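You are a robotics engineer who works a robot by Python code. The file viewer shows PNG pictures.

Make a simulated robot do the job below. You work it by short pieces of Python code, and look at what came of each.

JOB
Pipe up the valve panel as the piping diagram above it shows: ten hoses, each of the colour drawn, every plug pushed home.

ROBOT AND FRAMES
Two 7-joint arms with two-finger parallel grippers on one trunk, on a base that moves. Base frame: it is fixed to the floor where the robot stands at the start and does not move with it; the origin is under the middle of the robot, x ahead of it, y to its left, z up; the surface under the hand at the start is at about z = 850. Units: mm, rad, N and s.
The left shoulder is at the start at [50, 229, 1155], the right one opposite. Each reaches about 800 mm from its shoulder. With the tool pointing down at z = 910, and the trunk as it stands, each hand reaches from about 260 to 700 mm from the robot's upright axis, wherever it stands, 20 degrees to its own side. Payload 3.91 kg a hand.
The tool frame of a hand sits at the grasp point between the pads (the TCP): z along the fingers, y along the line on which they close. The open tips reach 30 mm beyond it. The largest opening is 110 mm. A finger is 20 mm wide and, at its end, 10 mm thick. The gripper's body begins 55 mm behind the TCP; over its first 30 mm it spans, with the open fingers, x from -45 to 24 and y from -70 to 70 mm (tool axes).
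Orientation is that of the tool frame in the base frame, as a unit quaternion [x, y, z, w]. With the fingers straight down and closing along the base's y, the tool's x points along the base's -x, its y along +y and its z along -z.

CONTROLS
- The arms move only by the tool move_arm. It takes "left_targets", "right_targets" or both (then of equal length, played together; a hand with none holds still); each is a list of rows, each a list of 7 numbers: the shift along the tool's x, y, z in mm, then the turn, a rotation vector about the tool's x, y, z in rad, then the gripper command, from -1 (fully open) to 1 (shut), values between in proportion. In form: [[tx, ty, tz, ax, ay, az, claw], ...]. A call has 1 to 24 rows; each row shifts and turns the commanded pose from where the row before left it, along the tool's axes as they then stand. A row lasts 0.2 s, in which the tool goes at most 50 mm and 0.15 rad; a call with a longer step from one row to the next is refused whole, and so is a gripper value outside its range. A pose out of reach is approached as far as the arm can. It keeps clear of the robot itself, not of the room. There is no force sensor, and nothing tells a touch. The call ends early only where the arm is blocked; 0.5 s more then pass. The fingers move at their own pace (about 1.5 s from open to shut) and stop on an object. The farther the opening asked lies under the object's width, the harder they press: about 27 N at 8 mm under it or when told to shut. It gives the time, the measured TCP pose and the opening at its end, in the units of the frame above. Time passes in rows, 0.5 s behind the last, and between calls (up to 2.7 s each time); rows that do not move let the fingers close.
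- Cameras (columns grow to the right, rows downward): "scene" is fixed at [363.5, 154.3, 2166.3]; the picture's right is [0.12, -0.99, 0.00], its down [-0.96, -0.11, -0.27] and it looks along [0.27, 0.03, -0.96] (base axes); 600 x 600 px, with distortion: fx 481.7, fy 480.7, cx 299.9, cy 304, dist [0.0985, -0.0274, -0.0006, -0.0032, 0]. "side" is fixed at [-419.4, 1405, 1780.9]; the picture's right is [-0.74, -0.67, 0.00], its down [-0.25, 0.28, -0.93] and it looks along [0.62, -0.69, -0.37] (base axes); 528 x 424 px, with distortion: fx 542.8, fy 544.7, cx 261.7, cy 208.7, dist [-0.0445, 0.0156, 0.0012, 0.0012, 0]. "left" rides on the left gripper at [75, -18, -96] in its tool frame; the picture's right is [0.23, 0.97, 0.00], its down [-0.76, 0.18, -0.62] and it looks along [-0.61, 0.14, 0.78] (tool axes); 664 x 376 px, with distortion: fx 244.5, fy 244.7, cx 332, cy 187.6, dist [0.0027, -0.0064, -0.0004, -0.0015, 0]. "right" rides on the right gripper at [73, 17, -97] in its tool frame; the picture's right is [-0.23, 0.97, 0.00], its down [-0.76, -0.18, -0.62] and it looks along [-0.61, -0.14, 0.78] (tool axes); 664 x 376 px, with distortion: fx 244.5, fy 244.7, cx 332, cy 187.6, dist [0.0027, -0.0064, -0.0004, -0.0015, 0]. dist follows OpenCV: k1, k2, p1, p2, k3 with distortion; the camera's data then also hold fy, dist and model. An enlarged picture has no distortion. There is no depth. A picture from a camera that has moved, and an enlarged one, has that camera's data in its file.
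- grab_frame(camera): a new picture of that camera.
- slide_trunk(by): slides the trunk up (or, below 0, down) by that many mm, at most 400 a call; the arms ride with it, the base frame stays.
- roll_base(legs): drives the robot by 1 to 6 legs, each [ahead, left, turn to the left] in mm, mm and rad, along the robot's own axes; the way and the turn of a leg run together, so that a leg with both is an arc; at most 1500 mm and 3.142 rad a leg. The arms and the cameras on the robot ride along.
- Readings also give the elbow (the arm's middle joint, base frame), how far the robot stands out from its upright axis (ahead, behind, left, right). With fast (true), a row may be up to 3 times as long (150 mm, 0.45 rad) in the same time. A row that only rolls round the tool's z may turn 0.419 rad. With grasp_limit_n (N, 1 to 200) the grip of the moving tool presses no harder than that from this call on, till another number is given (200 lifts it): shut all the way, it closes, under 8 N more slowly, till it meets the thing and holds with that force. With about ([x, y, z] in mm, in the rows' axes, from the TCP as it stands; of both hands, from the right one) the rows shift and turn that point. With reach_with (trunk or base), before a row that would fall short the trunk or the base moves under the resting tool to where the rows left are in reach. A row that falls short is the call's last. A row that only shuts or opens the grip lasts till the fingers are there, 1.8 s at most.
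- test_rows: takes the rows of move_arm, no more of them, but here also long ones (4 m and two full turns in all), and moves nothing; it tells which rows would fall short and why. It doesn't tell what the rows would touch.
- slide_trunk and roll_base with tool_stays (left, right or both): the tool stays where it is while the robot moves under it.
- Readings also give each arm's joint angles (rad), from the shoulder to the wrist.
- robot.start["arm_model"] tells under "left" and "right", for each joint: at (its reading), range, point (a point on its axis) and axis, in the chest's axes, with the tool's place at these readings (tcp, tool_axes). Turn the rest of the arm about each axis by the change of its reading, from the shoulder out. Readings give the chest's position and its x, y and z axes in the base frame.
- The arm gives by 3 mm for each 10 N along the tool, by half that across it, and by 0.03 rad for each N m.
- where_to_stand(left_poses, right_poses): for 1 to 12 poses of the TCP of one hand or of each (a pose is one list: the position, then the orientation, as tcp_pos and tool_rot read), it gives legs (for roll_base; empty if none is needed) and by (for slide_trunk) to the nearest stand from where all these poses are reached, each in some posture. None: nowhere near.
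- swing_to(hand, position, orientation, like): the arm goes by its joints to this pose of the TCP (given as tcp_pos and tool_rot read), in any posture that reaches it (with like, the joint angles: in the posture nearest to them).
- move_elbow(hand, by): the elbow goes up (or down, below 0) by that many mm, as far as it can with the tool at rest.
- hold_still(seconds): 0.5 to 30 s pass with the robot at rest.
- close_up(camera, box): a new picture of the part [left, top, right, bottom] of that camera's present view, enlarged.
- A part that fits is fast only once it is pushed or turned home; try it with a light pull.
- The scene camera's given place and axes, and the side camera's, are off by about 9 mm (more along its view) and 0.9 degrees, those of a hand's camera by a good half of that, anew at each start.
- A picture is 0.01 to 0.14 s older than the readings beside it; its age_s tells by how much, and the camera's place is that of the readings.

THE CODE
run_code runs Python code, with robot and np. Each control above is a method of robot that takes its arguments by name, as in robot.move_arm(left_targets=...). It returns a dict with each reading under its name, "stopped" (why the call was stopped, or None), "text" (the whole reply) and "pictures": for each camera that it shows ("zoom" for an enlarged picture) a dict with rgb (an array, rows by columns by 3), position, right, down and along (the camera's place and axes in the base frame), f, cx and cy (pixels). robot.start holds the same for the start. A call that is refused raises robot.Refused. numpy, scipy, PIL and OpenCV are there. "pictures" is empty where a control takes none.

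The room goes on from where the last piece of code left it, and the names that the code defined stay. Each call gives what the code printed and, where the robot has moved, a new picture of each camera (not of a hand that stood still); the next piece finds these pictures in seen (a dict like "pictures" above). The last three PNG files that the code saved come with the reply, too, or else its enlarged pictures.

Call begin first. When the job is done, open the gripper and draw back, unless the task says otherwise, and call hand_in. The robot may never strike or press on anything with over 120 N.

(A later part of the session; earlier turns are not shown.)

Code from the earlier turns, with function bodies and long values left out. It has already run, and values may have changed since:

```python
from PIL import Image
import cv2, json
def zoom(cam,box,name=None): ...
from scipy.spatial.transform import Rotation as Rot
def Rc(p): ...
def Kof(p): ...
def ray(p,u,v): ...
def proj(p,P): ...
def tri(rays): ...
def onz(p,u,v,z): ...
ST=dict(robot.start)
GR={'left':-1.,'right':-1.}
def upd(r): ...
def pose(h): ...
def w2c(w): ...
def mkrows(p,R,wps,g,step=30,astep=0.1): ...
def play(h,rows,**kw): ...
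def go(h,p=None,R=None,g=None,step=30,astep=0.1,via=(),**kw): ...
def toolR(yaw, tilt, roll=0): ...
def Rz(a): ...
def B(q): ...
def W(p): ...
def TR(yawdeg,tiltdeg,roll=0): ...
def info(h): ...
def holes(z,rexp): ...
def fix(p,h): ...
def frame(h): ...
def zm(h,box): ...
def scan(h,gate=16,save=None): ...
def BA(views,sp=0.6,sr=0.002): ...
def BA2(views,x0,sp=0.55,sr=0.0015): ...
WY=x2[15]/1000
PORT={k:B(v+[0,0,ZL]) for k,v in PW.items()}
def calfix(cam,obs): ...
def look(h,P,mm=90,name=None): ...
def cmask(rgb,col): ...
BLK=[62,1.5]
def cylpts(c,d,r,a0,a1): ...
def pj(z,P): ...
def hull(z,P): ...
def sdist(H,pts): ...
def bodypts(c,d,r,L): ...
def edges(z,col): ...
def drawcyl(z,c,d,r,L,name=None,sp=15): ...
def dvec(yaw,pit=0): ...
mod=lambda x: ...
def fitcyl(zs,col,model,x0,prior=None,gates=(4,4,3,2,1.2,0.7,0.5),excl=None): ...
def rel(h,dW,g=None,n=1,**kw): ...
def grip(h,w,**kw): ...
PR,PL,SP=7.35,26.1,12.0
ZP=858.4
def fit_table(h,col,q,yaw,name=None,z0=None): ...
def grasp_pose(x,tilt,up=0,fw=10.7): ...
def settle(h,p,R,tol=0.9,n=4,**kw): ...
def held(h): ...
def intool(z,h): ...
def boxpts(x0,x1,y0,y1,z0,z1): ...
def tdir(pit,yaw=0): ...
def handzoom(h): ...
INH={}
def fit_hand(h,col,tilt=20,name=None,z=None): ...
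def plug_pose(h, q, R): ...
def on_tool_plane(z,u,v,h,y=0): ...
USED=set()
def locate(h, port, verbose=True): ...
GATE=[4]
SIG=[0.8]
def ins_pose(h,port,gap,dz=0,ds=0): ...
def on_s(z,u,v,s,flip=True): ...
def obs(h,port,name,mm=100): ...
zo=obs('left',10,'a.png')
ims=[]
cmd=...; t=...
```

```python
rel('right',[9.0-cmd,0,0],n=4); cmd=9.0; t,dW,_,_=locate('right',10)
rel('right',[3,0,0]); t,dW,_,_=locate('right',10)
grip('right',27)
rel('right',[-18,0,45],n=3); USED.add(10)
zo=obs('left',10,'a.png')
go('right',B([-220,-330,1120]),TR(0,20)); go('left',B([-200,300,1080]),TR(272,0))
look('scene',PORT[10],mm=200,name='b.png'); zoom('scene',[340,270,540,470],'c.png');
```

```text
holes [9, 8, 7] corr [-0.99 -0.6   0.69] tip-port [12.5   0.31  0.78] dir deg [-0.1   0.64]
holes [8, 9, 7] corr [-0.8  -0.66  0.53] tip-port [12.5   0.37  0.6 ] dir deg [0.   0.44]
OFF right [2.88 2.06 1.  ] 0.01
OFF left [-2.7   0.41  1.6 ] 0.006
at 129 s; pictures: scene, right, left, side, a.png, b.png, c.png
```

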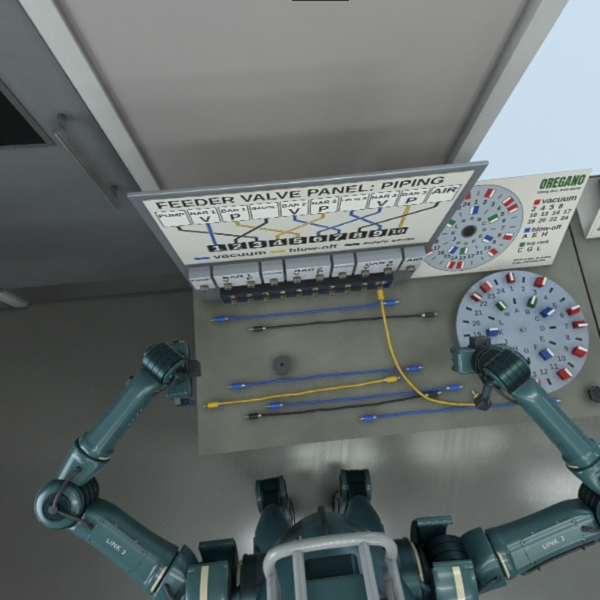

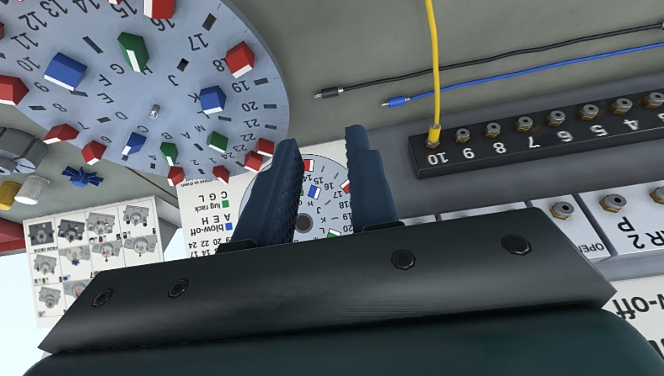

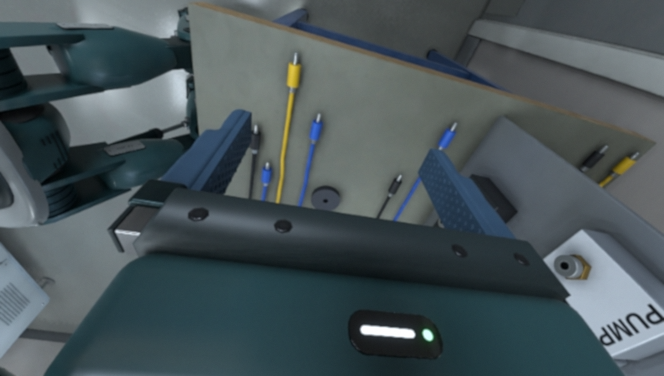

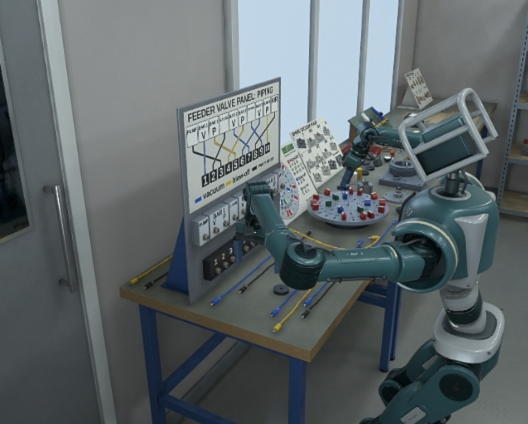

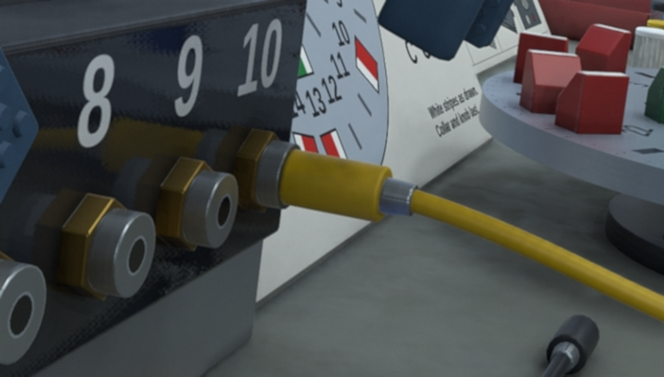

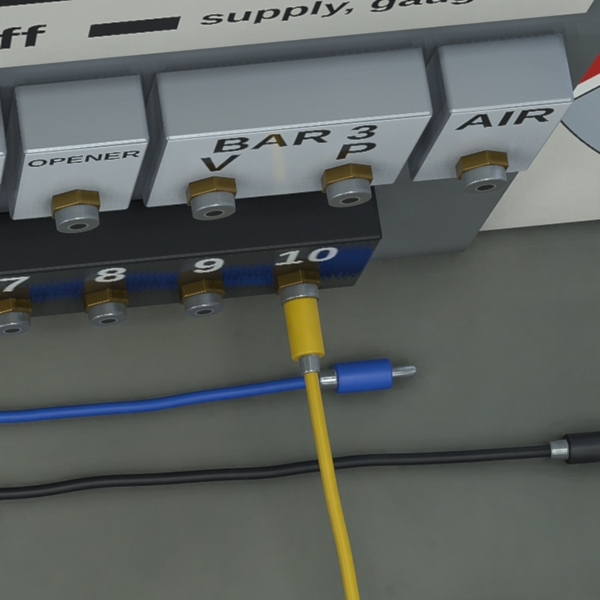

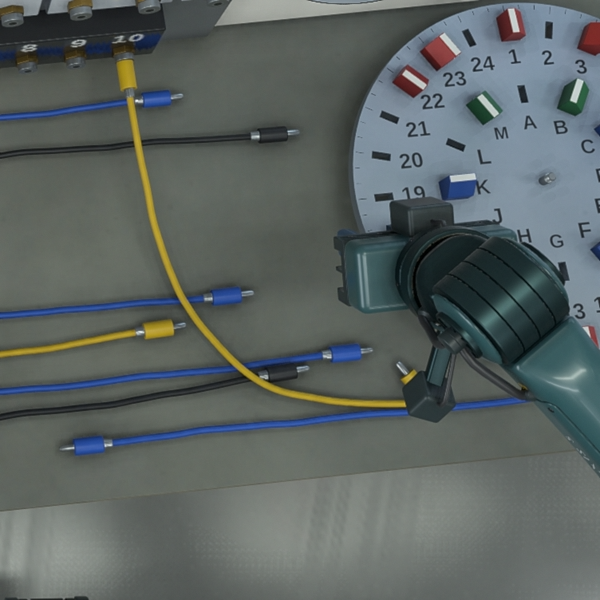

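```python
go('left',B([-200,300,1080]),TR(90,0),via=[(B([-200,300,1080]),TR(180,0))],astep=0.14)
go('right',B([-290,-425,980]),TR(0,5)); info('right')
z=look('right',B([-295,-425,858]),mm=150,name='a.png')
```

```text
right W [-290.67 -425.34  978.6 ] j [ 2.01  1.53 -2.    1.89 -1.58  1.5  -2.8 ] w 26.8 elb [-598.11 -509.74 1163.7 ]
at 136 s; pictures: scene, right, left, side, a.png
```

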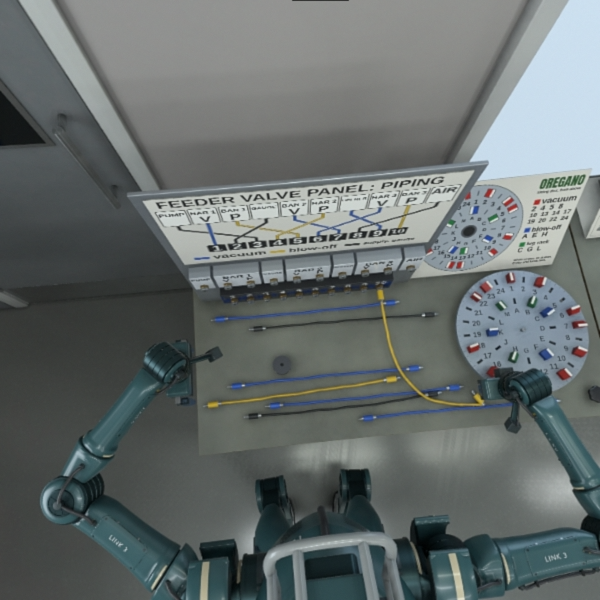

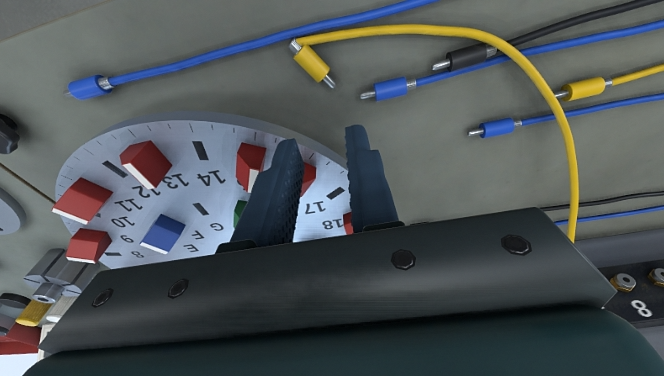

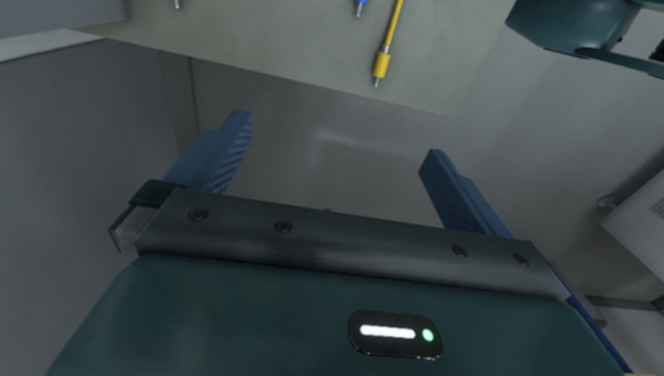

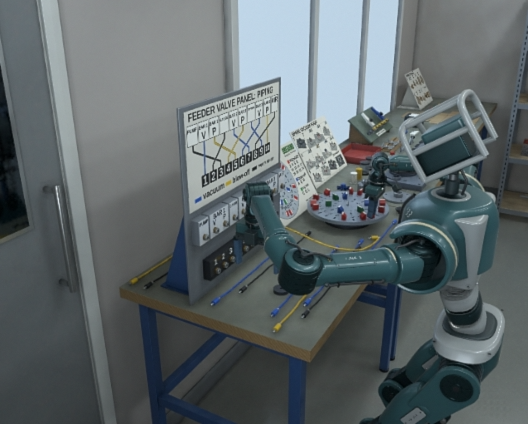

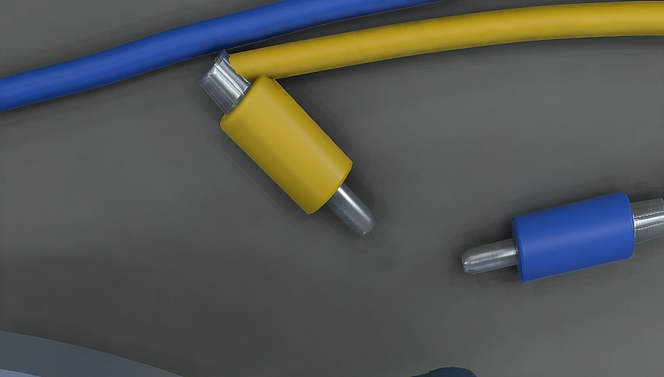

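```python
a=W(onz(z,250,98,ZP)); b=W(onz(z,330,190,ZP)); print(a,b)
x=fit_table('right','yellow',(a+b)[:2]/2,np.degrees(np.arctan2(*(b-a)[1::-1])),'a.png')
def test(h,wps):
    p0,R0=pose(h); rows=mkrows(p0,R0,wps,GR[h],step=400,astep=0.8)
    r=robot.test_rows(**{h+'_targets':rows}); print(r['text'][:400]); return r
for yw in (x[2],15,5):
    p,R=grasp_pose([x[0],x[1],yw],20); test('right',[(p,R)])
```

```text
[-316.68 -437.1   858.4 ] [-294.76 -425.31  858.4 ]
plug [-306.35 -432.06   31.67] scale 1.000 0.06 [131]
right hand would fall short: row 1 (row 1: joint 7 at its end (1 is at the shoulder); short by 67.0 mm and 0.419 rad; another posture of the arm reaches the last pose; with reach_with the robot looks for a place from which the rows are in reach)
right hand would fall short: row 1 (row 1: joint 7 at its end (1 is at the shoulder); short by 32.0 mm and 0.122 rad; another posture of the arm reaches the last pose; with reach_with the robot looks for a place from which the rows are in reach)
every row is in reach
at 136 s; pictures: scene, side, a.png
```

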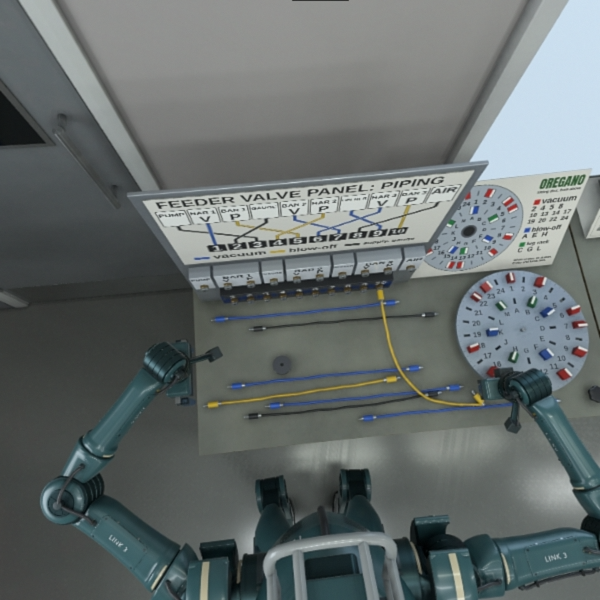

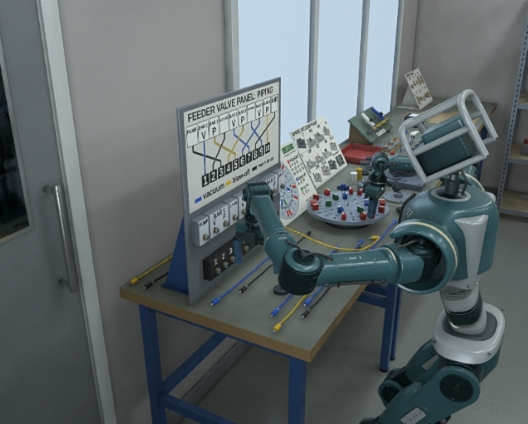

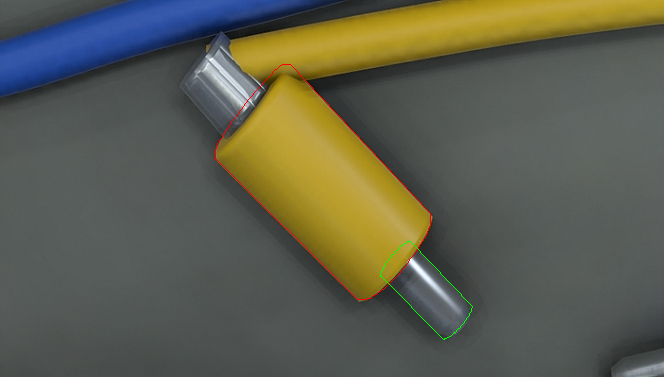

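```python
grip('right',36)
p,R=grasp_pose([x[0],x[1],3],20,up=25,fw=9); go('right',p,R); settle('right',p,R,n=2)
p,R=grasp_pose([x[0],x[1],3],20,up=0.5,fw=9); go('right',p,R,step=8); print(pose('right')[0]-p); info('right')
Image.fromarray(handzoom('right')['rgb']).save('a.png')
grip('right',0); info('right')
Image.fromarray(handzoom('right')['rgb']).save('b.png')
```

```text
[-0.38 -1.02 -1.31]
right W [-315.93 -433.44  883.1 ] j [ 1.88  1.76 -2.18  2.03 -1.86  0.98 -2.84] w 35.8 elb [-662.94 -508.71 1138.  ]
right W [-315.93 -433.44  883.5 ] j [ 1.88  1.76 -2.18  2.03 -1.86  0.98 -2.84] w 13.1 elb [-662.94 -508.71 1138.  ]
at 141 s; pictures: scene, right, side, a.png, b.png
```

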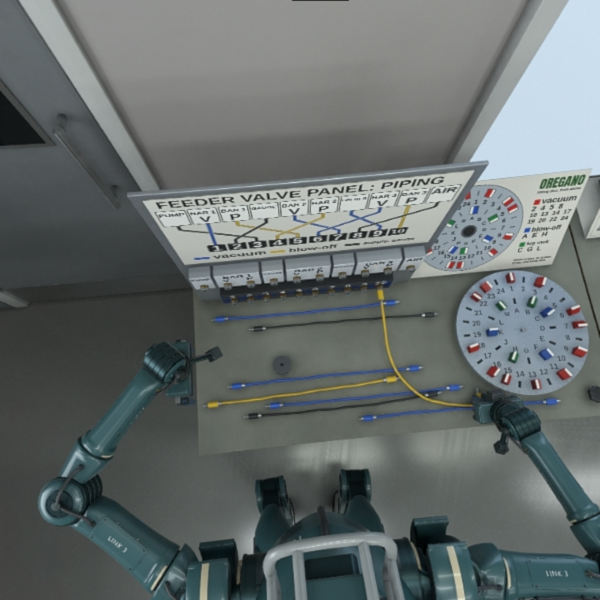

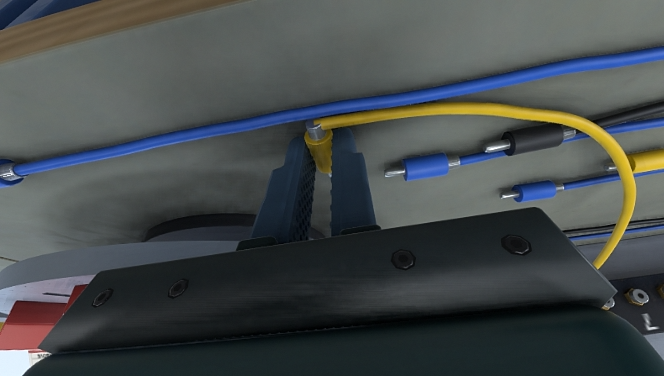

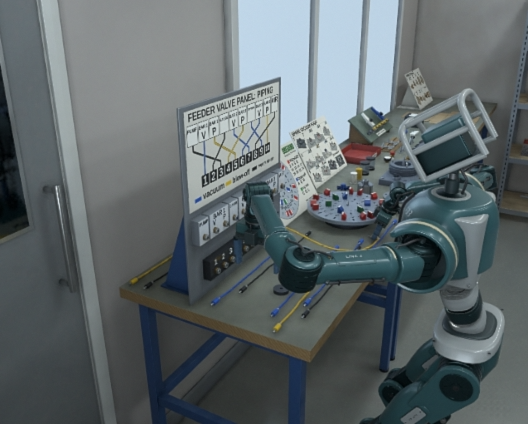

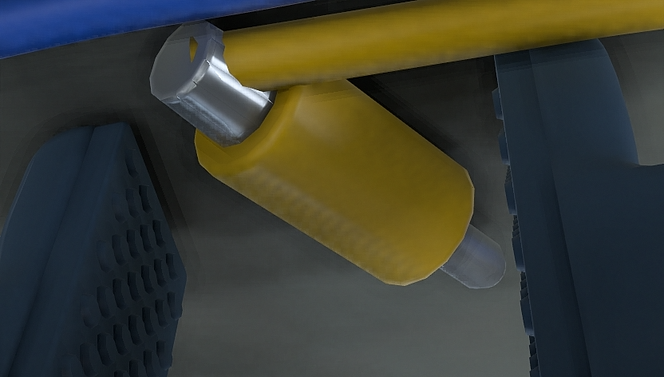

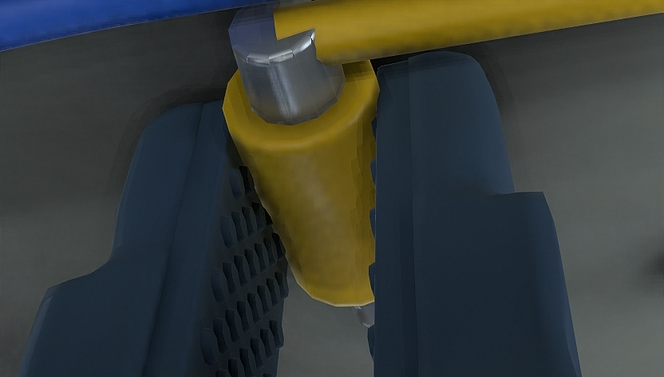

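```python
ZP=857.0; YH={'left':0,'right':-0.2}
def fit_hand(h,col,tilt=20,vert=27.6,name=None,z=None,sv=0.7):
    z=handzoom(h) if z is None else z
    sg=1 if h=='right' else -1
    dn=np.array([np.sin(np.radians(tilt)),0,np.cos(np.radians(tilt))]); d0=tdir(tilt)
    Hf=hull(z,boxpts(-10.5,10.5,sg*5.8,sg*20,-10,30.5))
    m=lambda x:(d0*x[0]+dn*x[1]+[0,x[3],0],tdir(x[2]),PR*0.995,PL*0.995)
    x0=[11,vert,tilt,YH[h]]; c,d,_,_=m(x0)
    Hm=hull(z,cylpts(c,d,9.0,-6,5))
    pr=lambda x:np.array([(x[1]-vert)/sv,(x[2]-tilt)/1.5,(x[3]-YH[h])/0.4,(x[0]-11)/5])*0.35
    x,e,n=fitcyl([z],col,m,x0,prior=pr,excl=lambda z,e:(sdist(Hf,e)>0)&(sdist(Hm,e)>0),gates=(2.5,2,1.2,0.7,0.5,0.4))
    im=drawcyl(z,*m(x),sp=SP)
    if name: Image.fromarray(im).save(name)
    INH[h]=(m(x)[0],m(x)[1]); print('in hand fw,down,pitch,y',x,e,n); return im
vert=pose('right')[0][2]-856.3
rel('right',[0,0,60],n=4)
fit_hand('right','yellow',vert=vert,name='a.png')
p,R=ins_pose('right','B3P',30)
go('right',p,R,via=[(B([-260,-370,1050]),TR(0,20)),(B([-130,-230,1110]),TR(0,20))],step=20)
p,R=ins_pose('right','B3P',10); go('right',p,R,step=6)
t,dW,_,_=locate('right','B3P')
fit_hand('right','yellow',vert=vert,name='b.png');
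```

```text
in hand fw,down,pitch,y [10.18 27.   20.21 -0.27] 0.13 [35]
holes ['B3V', 9, 'OPENER'] corr [-1.32  0.    0.57] tip-port [-10.74  -1.     1.21] dir deg [ 0.18 -0.02]
in hand fw,down,pitch,y [ 9.91 26.72 19.66 -0.19] 0.08 [48]
at 148 s; pictures: scene, right, side, a.png, b.png
```

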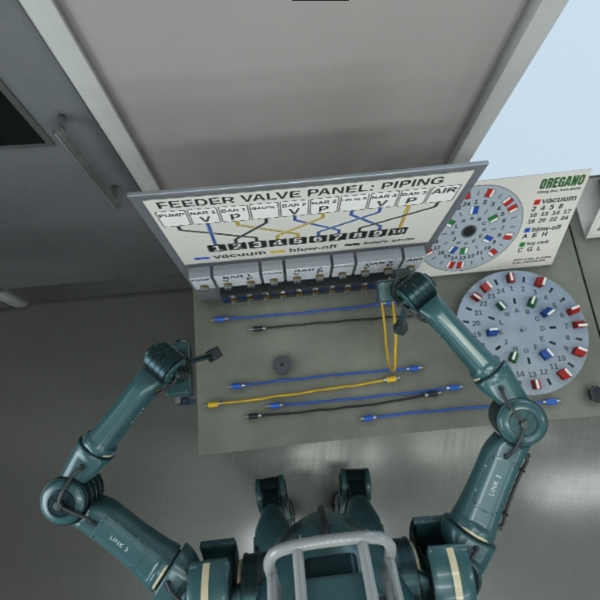

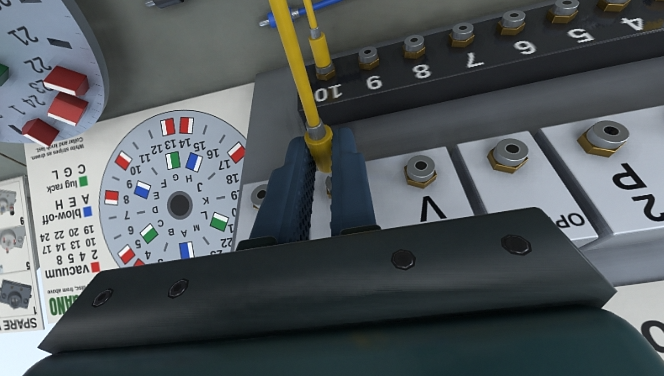

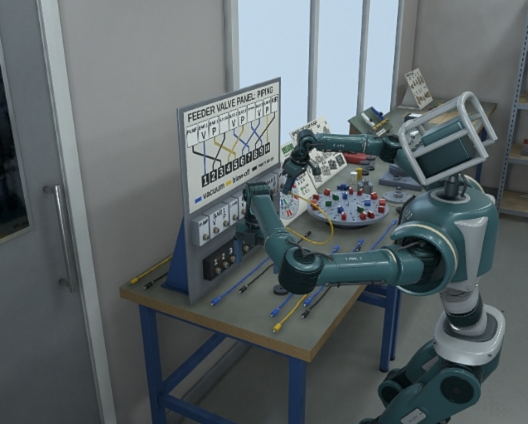

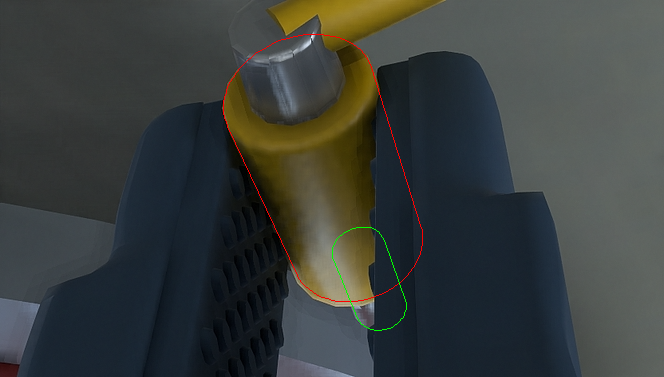

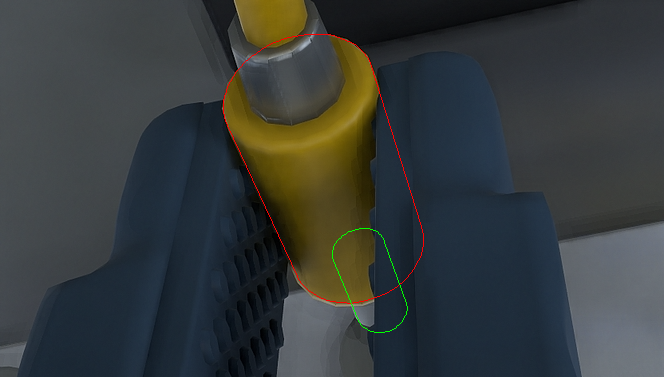

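```python
def align(h,port,tol=0.6,gap=2.5,ds=0,dz=0):
    t,dW,_,_=locate(h,port,False)
    for i in range(4):
        if t[0]>-5: rel(h,[-4,0,0]); t[0]-=4
        rel(h,[-gap-t[0],ds-t[1],dz-t[2]],n=3)
        t,dW,_,_=locate(h,port,i==0)
        if np.hypot(t[1]-ds,t[2]-dz)<tol and t[0]<0: break
    print('aligned',i,t,np.degrees(dW[1:])); return t
def push(h,port,t):
    cmd=t[0]; log=[]; ok=False
    for st in (4,4,4,3,3,2,2,2):
        rel(h,[st,0,0],n=2); cmd+=st; t,dW,_,_=locate(h,port,False); log.append('%.1f>%.1f'%(cmd,t[0]))
        if t[0]<3.5 and cmd-t[0]>4.0: break
        if t[0]>11 and cmd-t[0]>5.5: ok=True; break
        if cmd-t[0]>10: break
    print('push',' '.join(log),t)
    if not ok:
        rel(h,[t[0]-cmd,0,0],n=3); print('NOT HOME'); return False
    t1=t[0]; rel(h,[t1-4-cmd,0,0],n=4); t,dW,_,_=locate(h,port,False); print('pull test',t)
    rel(h,[3.5,0,0])
    if t[0]<t1-1.3: print('CAME OUT?'); return False
    return True
def release(h,port,back=(-18,0,45)):
    grip(h,27); rel(h,list(back),n=3); USED.add(port)
t=align('right','B3P')
if push('right','B3P',t):
    Image.fromarray(handzoom('right')['rgb']).save('a.png'); release('right','B3P')
    go('right',B([-220,-380,1150]),TR(0,20),via=[(B([-100,-250,1180]),TR(0,20))])
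    look('scene',PORT['B3P'],mm=200,name='b.png')
```

```text
holes ['AIR', 'B3V', 9, 'OPENER'] corr [ 0.06 -0.62  1.17] tip-port [-2.31  0.44 -0.11] dir deg [-0.26  0.45]
aligned 0 [-2.31  0.44 -0.11] [-0.26  0.45]
push 1.7>1.0 5.7>3.2 9.7>6.4 12.7>7.6 15.7>10.5 17.7>12.2 19.7>12.2 [12.24  0.23  0.14]
pull test [10.92  0.22  0.27]
CAME OUT?
at 155 s; pictures: scene, right, side, 411_zoom.png, 412_zoom.png, 413_zoom.png
```

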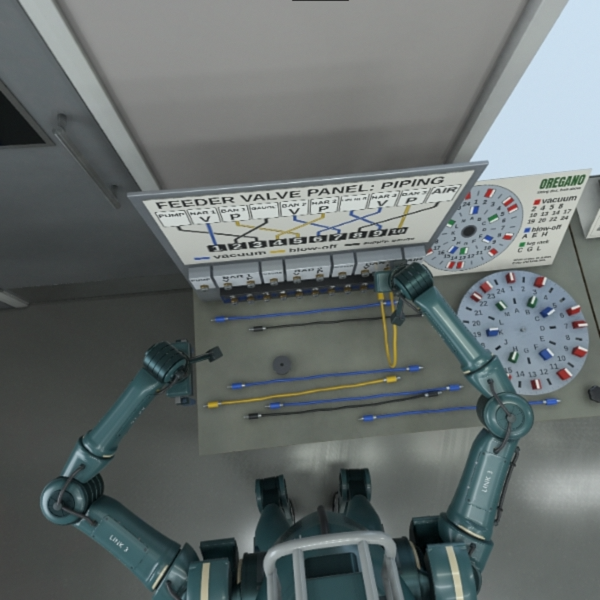

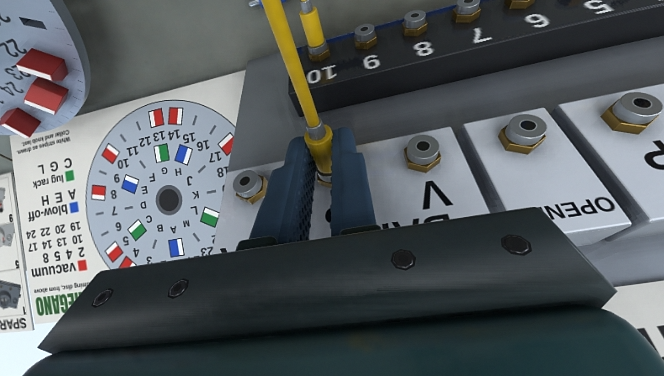

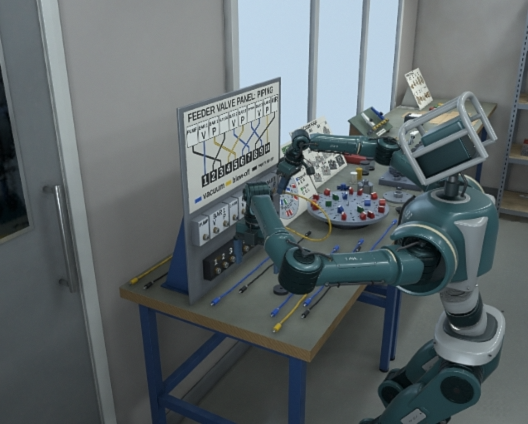

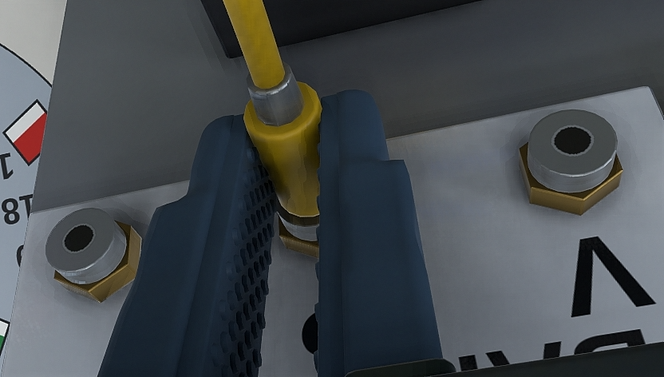

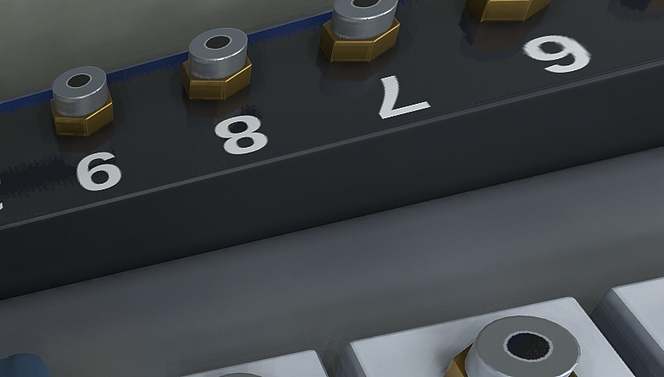

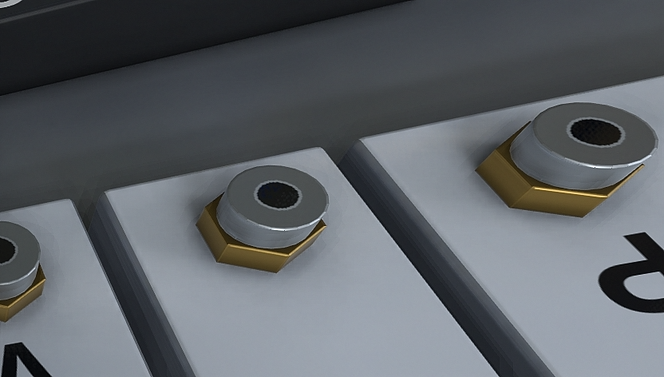

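```python
h='right';port='B3P'; cmd=11.74; ims=[]
def gapim(h): 
    z=handzoom(h); a=z['rgb'][215:375,230:430] if h=='right' else z['rgb'][215:375,234:434]
    return cv2.resize(a[::-1,::-1],None,fx=1.5,fy=1.5,interpolation=cv2.INTER_CUBIC)
def mosaic(ims,name,n=3):
    ims=list(ims)
    while len(ims)%n: ims.append(ims[-1]*0)
    Image.fromarray(np.vstack([np.hstack(ims[i:i+n]) for i in range(0,len(ims),n)])).save(name)
ims.append(gapim(h)); print(locate(h,port,False)[0])
for st in (4,3,3,-9.5,-1.5,-1.5,-1.0):
    rel(h,[st,0,0],n=2); cmd+=st; t,dW,_,_=locate(h,port,False); print('%.1f'%cmd,t,np.degrees(dW[1:])); ims.append(gapim(h))
    if st<0 and t[0]<11.5: break
mosaic(ims,'a.png',4)
```

```text
[10.72  0.22  0.24]
15.7 [10.83  0.22  0.17] [-0.2  -0.18]
18.7 [12.21  0.2   0.19] [-0.09 -0.35]
21.7 [12.29  0.22  0.13] [ 0.02 -0.64]
12.2 [12.24  0.2   0.25] [-0.07  0.43]
10.7 [12.18  0.24  0.28] [-0.15  0.82]
9.2 [11.94  0.21  0.28] [-0.11  1.2 ]
8.2 [11.84  0.21  0.3 ] [-0.12  1.23]
at 160 s; pictures: scene, side, a.png
```

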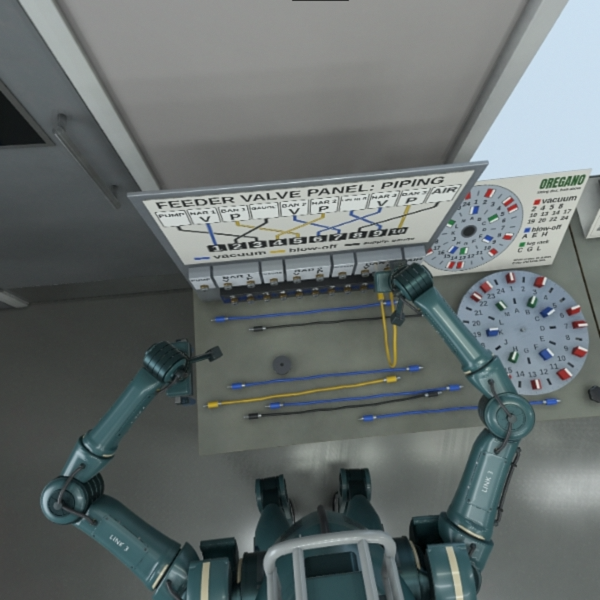

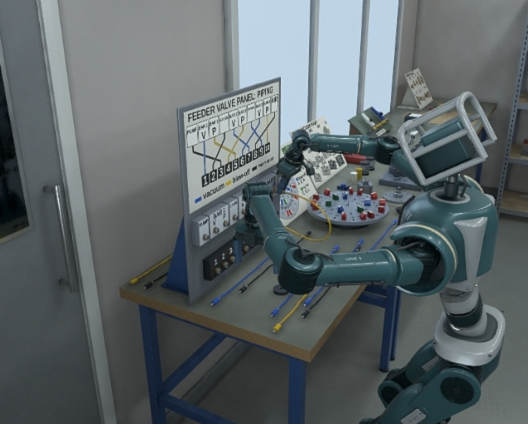

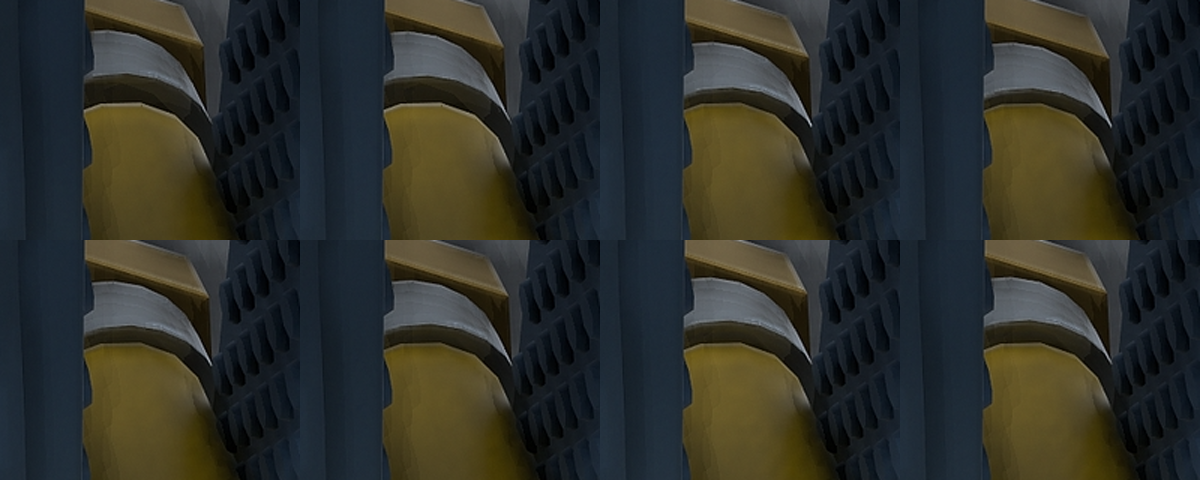

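```python
rel(h,[20.5-cmd,0,0],n=5); cmd=20.5; print(locate(h,port,False)[0])
rel(h,[13.5-cmd,0,0],n=3); print(locate(h,port,False)[0]); ims=[gapim(h)]
def push(h,port,t,name='a.png'):
    cmd=t[0]; log=[]; ok=False; last=-9
    for st in (4,4,4,4,3,2,2,2):
        rel(h,[st,0,0],n=2); cmd+=st; t,dW,_,_=locate(h,port,False); log.append('%.1f>%.1f'%(cmd,t[0]))
        if t[0]<3.0 and cmd-t[0]>4.5: break
        if t[0]>10.5 and cmd-t[0]>7.5 and t[0]-last<0.6: ok=True; break
        if cmd-t[0]>10.5: break
        last=t[0]
    print('push',' '.join(log),t)
    if not ok:
        rel(h,[t[0]-cmd,0,0],n=3); print('NOT HOME'); return False
    t1=t[0]; rel(h,[t1-1.5-cmd,0,0],n=4); t,dW,_,_=locate(h,port,False); print('light pull',t)
    rel(h,[9,0,0],n=4); rel(h,[-6.3,0,0],n=3); t,dW,_,_=locate(h,port,False); print('final',t)
    if name: Image.fromarray(handzoom(h)['rgb'][::-1,::-1]).save(name)
    return t[0]>t1-0.7
release('right','B3P')
go('right',B([-220,-380,1150]),TR(0,20),via=[(B([-100,-250,1180]),TR(0,20))])
look('scene',PORT['B3P'],mm=200,name='b.png')
# left hand: over the left plugs of the two nearest hoses
grip('left',0)
go('left',B([-110,170,990]),TR(0,25)); info('left')
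look('left',B([-45,190,857]),mm=220,name='c.png');
```

```text
[12.3  0.2  0.1]
[12.25  0.18  0.23]
left W [-109.7   171.07  988.2 ] j [ 1.61  0.63 -1.6   1.67 -1.93  1.35 -2.04] w 0.0 elb [-353.75  420.98 1161.8 ]
at 171 s; pictures: scene, right, left, side, b.png, c.png
```

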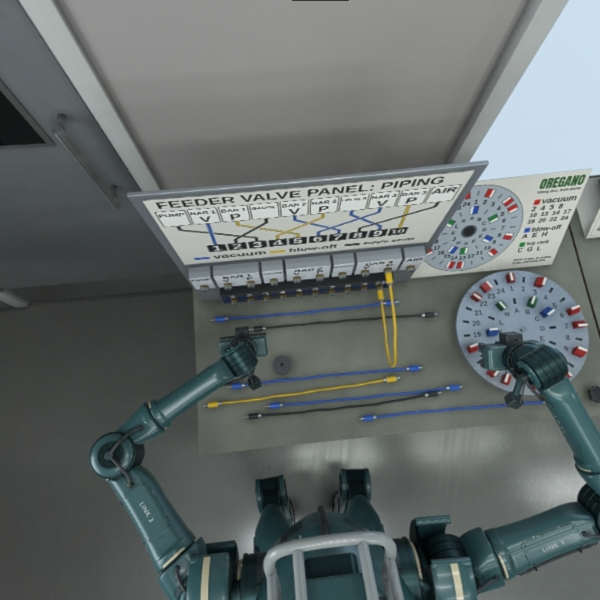

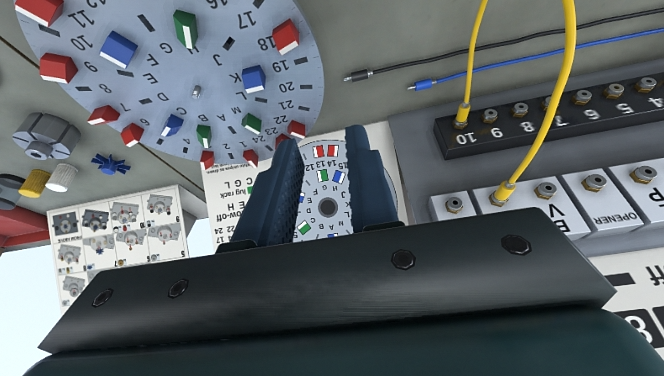

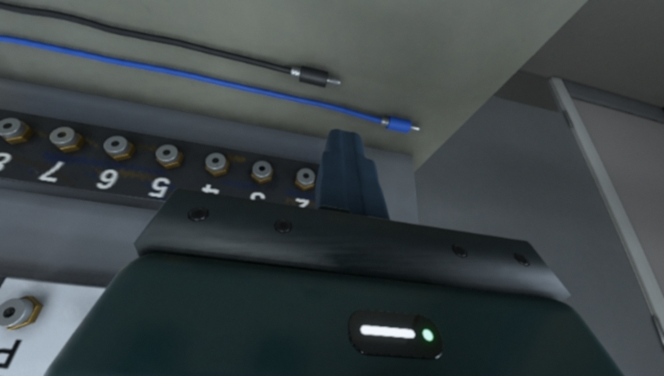

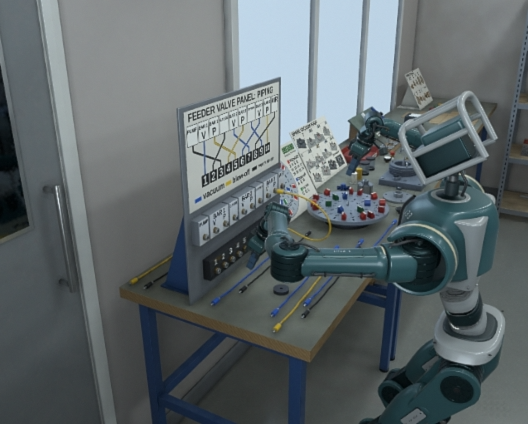

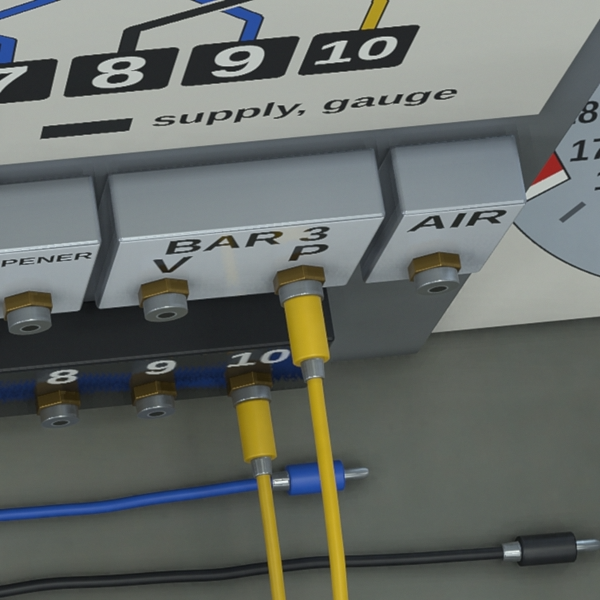

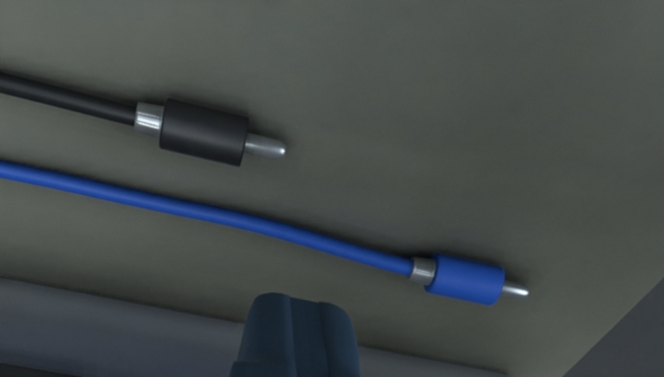

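```python
def Rlean(tilt,lean): return Rz(WY)@Rot.from_euler('x',-np.radians(lean)).as_matrix()@toolR(0,np.radians(tilt))
def ins_pose(h,port,gap,lean=0,dz=0,ds=0):
    c,d=INH[h]; R=Rlean(np.degrees(np.arctan2(d[2],-d[0])),lean)
    return B(W(PORT[port])+[-gap,ds,dz])-R@(c+d*(PL/2+SP)),R
INH['left']=INH['right']
x=[-330,-130,92]
grip('left',28)
pg,Rg=grasp_pose(x,20,up=30)
test('left',[(B([-280,0,1020]),TR(60,15)),(pg,Rg),grasp_pose(x,20),(B([-280,-130,1000]),TR(45,20)),ins_pose('left',9,60,35),ins_pose('left',9,-20,35)])
test('left',[(B([-200,0,1020]),TR(0,20)),ins_pose('left',9,60,45),ins_pose('left',9,-20,45)])
```

```text
left hand would fall short: row 3, 4, 5, 6, 9 (row 3: joint 2 at its end (1 is at the shoulder); short by 24.0 mm and 0.07 rad; no clear posture reaches the last pose from here; it does with the base 100.0 mm ahead and 0.0 to the left; with reach_with the robot looks for a place from which the rows are in reach)
every row is in reach
at 172 s; pictures: scene, left, side
```

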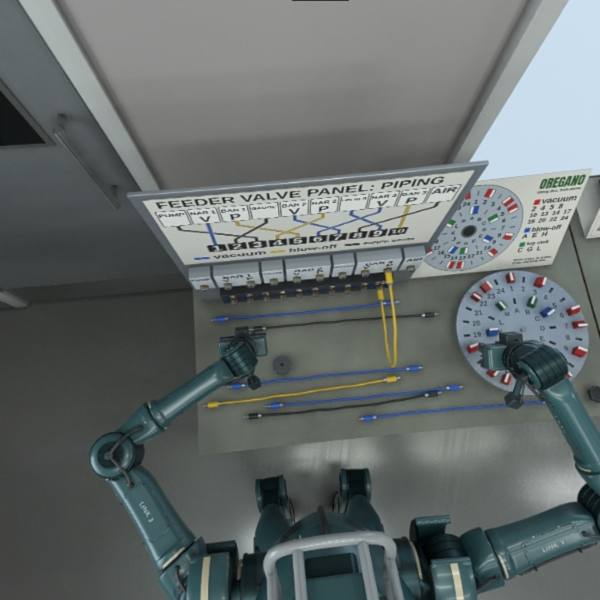

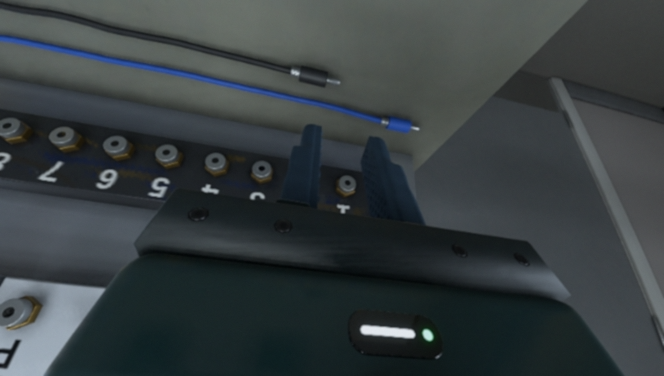

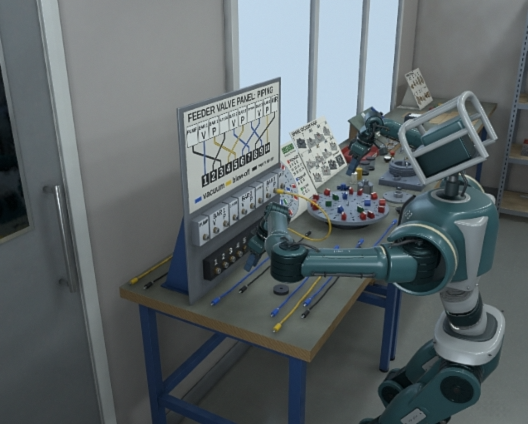

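```python
def base(): 
    b=ST['robot x, y, heading']; q=W([b[0],b[1],0]); return np.array([q[0],q[1],b[2]-WY])
def base_to(n,s,th=0.0):
    b=base(); d=Rz(-b[2])@np.array([n-b[0],s-b[1],0])
    r=upd(robot.roll_base(legs=[[float(d[0]),float(d[1]),float(th-b[2])]])); print('base',base()); return r
print(base())
go('left',B([-160,220,1030]),TR(0,30))
base_to(-665,-150)
info('left');info('right')
GATE[0]=12;SIG[0]=10; locate('left',5); GATE[0]=4;SIG[0]=0.8
test('left',[(B([-280,0,1020]),TR(60,15)),(pg,Rg),grasp_pose(x,20),(B([-280,-130,1000]),TR(45,20)),ins_pose('left',9,60,35),ins_pose('left',9,-20,35)])
Image.fromarray(frame('side')['rgb']).save('a.png')
```

```text
[-672.68   29.21   -0.01]
base [-664.99 -146.27    0.  ]
left W [-154.69   47.91 1030.7 ] j [ 1.68  0.87 -1.56  1.97 -1.94  1.4  -2.  ] w 27.8 elb [-404.3   306.44 1177.9 ]
right W [-206.65 -553.5  1149.1 ] j [ 2.19  1.29 -1.75  1.76 -1.48  1.63 -2.69] w 26.7 elb [-526.44 -672.14 1211.6 ]
holes [8, 4, 7, 6] corr [ 1.08  0.23 -0.12] tip-port [-114.67   26.28   75.6 ] dir deg [0.62 9.98]
every row is in reach
at 175 s; pictures: scene, right, left, side, a.png
```

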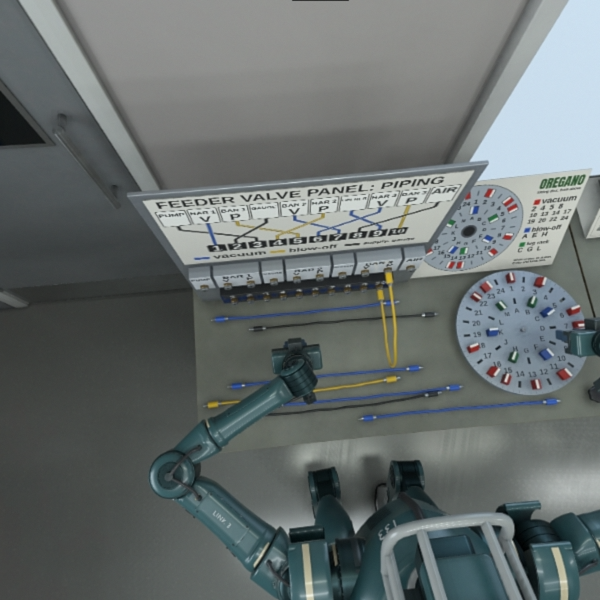

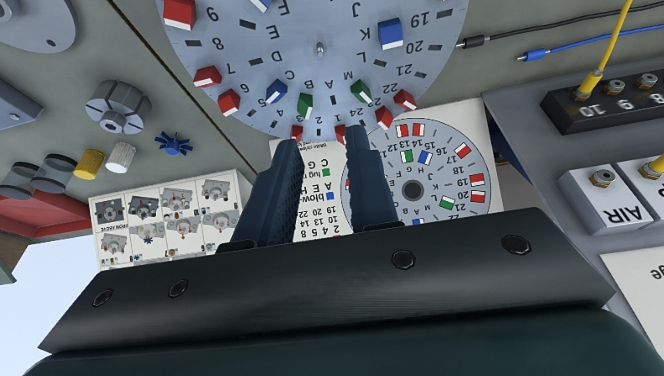

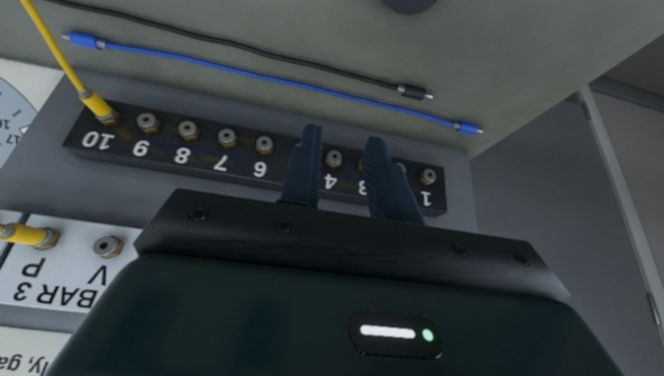

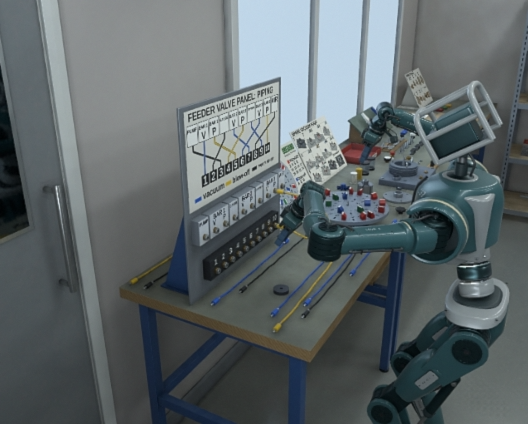

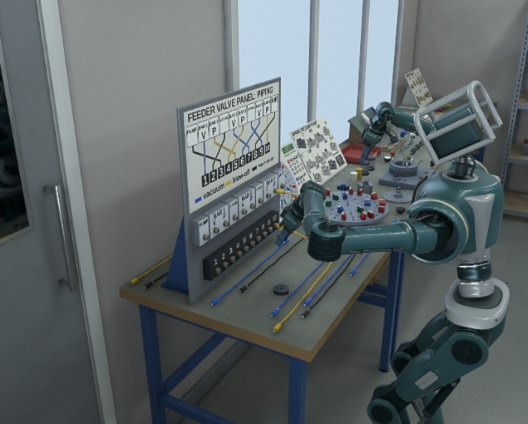

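```python
def hover(h,col,x,tilt=20,via=(),name='a.png',w=28):
    if abs(GR[h]-w2c(w))>0.01: grip(h,w)
    p,R=grasp_pose(x,tilt,up=30); go(h,p,R,via=via,astep=0.13); settle(h,p,R,tol=2,n=1)
    return fit_table(h,col,x[:2],x[2],name)
VERT={}
def take(h,col,x,tilt=20,lift=40,name='b.png',refit=True):
    p,R=grasp_pose(x,tilt,up=5); go(h,p,R,step=10)
    if refit:
        x1=fit_table(h,col,x[:2],x[2])
        if np.hypot(*(x1[:2]-x[:2]))<3.5 and abs(x1[2]-x[2])<4: x=(np.array(x[:3])+x1[:3])/2
    p,R=grasp_pose(x,tilt); go(h,p,R,step=10); e=pose(h)[0]-p
    if e[2]>0.9 or np.hypot(e[0],e[1])>1.6: go(h,p,R,step=10); e=pose(h)[0]-p
    grip(h,0); VERT[h]=pose(h)[0][2]-856.3; print('err',e,'width',ST[h+'_width'],'vert',round(VERT[h],1))
    rel(h,[0,0,lift],n=3); fit_hand(h,col,tilt,VERT[h],name)
x=hover('left','blue',[-330,-130,92],via=[(B([-280,0,1020]),TR(60,15))]); info('left')
```

```text
plug [-330.26 -129.31   90.69] scale 0.996 0.08 [169]
left W [-326.88 -139.81  914.1 ] j [ 1.56  0.1  -1.76  1.8  -1.57  1.72  0.17] w 27.8 elb [-305.27   93.07 1147.9 ]
at 179 s; pictures: scene, left, side, a.png
```

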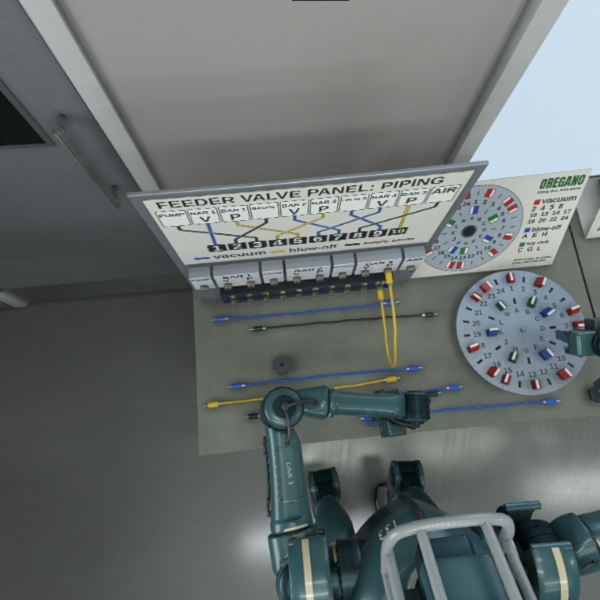

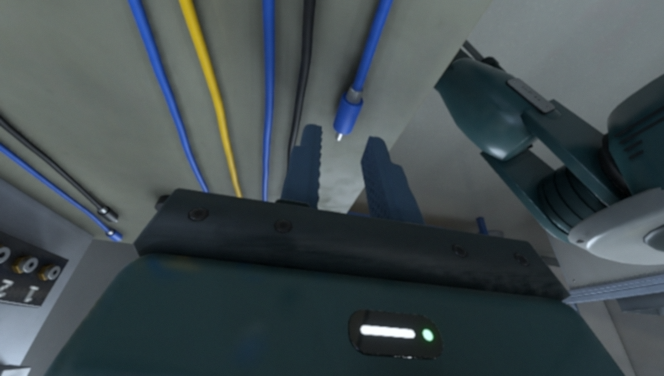

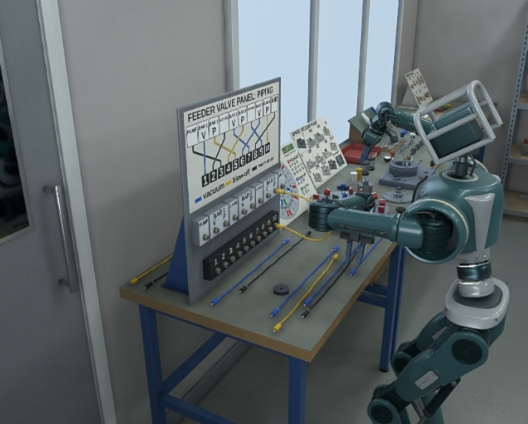

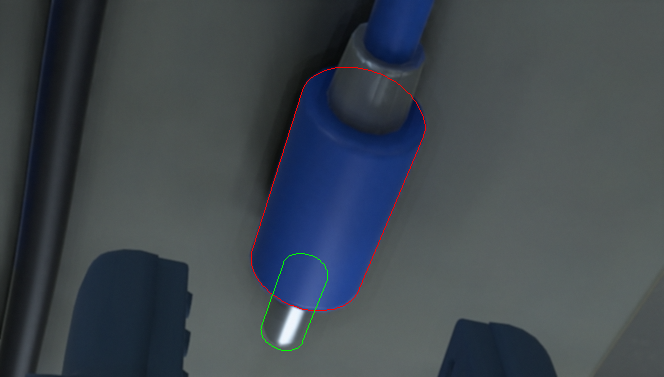

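```python
def cmask(rgb,col):
    a=cv2.GaussianBlur(rgb,(0,0),1.0).astype(float); R_,G_,B_=a[...,0],a[...,1],a[...,2]
    if col=='yellow': m=((R_+G_)/2-B_)/((R_+G_)/2+25)>0.36
    elif col=='blue': m=((B_-(R_+G_)/2)/(B_+25)>0.36)&((B_-G_)/(B_+25)>0.33)
    else: m=(a.max(2)<BLK[0])&((G_-(R_+B_)/2)<BLK[1])&(B_-R_<BLK[2])
    return cv2.morphologyEx(m.astype(np.uint8),cv2.MORPH_OPEN,np.ones((3,3),np.uint8))
BLK=[62,1.5,14]
take('left','blue',x,name='a.png')
go('left',B([-315,10,960]),TR(80,20),step=20)
p,R=ins_pose('left',9,70,35,dz=15,ds=25)
go('left',p,R,via=[(B([-220,-20,990]),TR(30,20))],step=20); info('left')
fit_hand('left','blue',20,VERT['left'],'b.png');
```

```text
plug [-331.57 -130.85   90.79] scale 0.987 0.23 [140]
err [-1.51 -0.61 -0.61] width 12.8 vert 27.0
in hand fw,down,pitch,y [13.16 26.77 19.07  0.1 ] 0.08 [32]
left W [-108.76 -114.59  973.4 ] j [ 1.45  0.58 -1.53  1.59 -1.65  0.85 -2.03] w 12.8 elb [-345.61  232.39 1128.8 ]
in hand fw,down,pitch,y [ 9.9  24.93 15.24 -0.55] 0.3 [40]
at 189 s; pictures: scene, left, side, a.png, b.png
```

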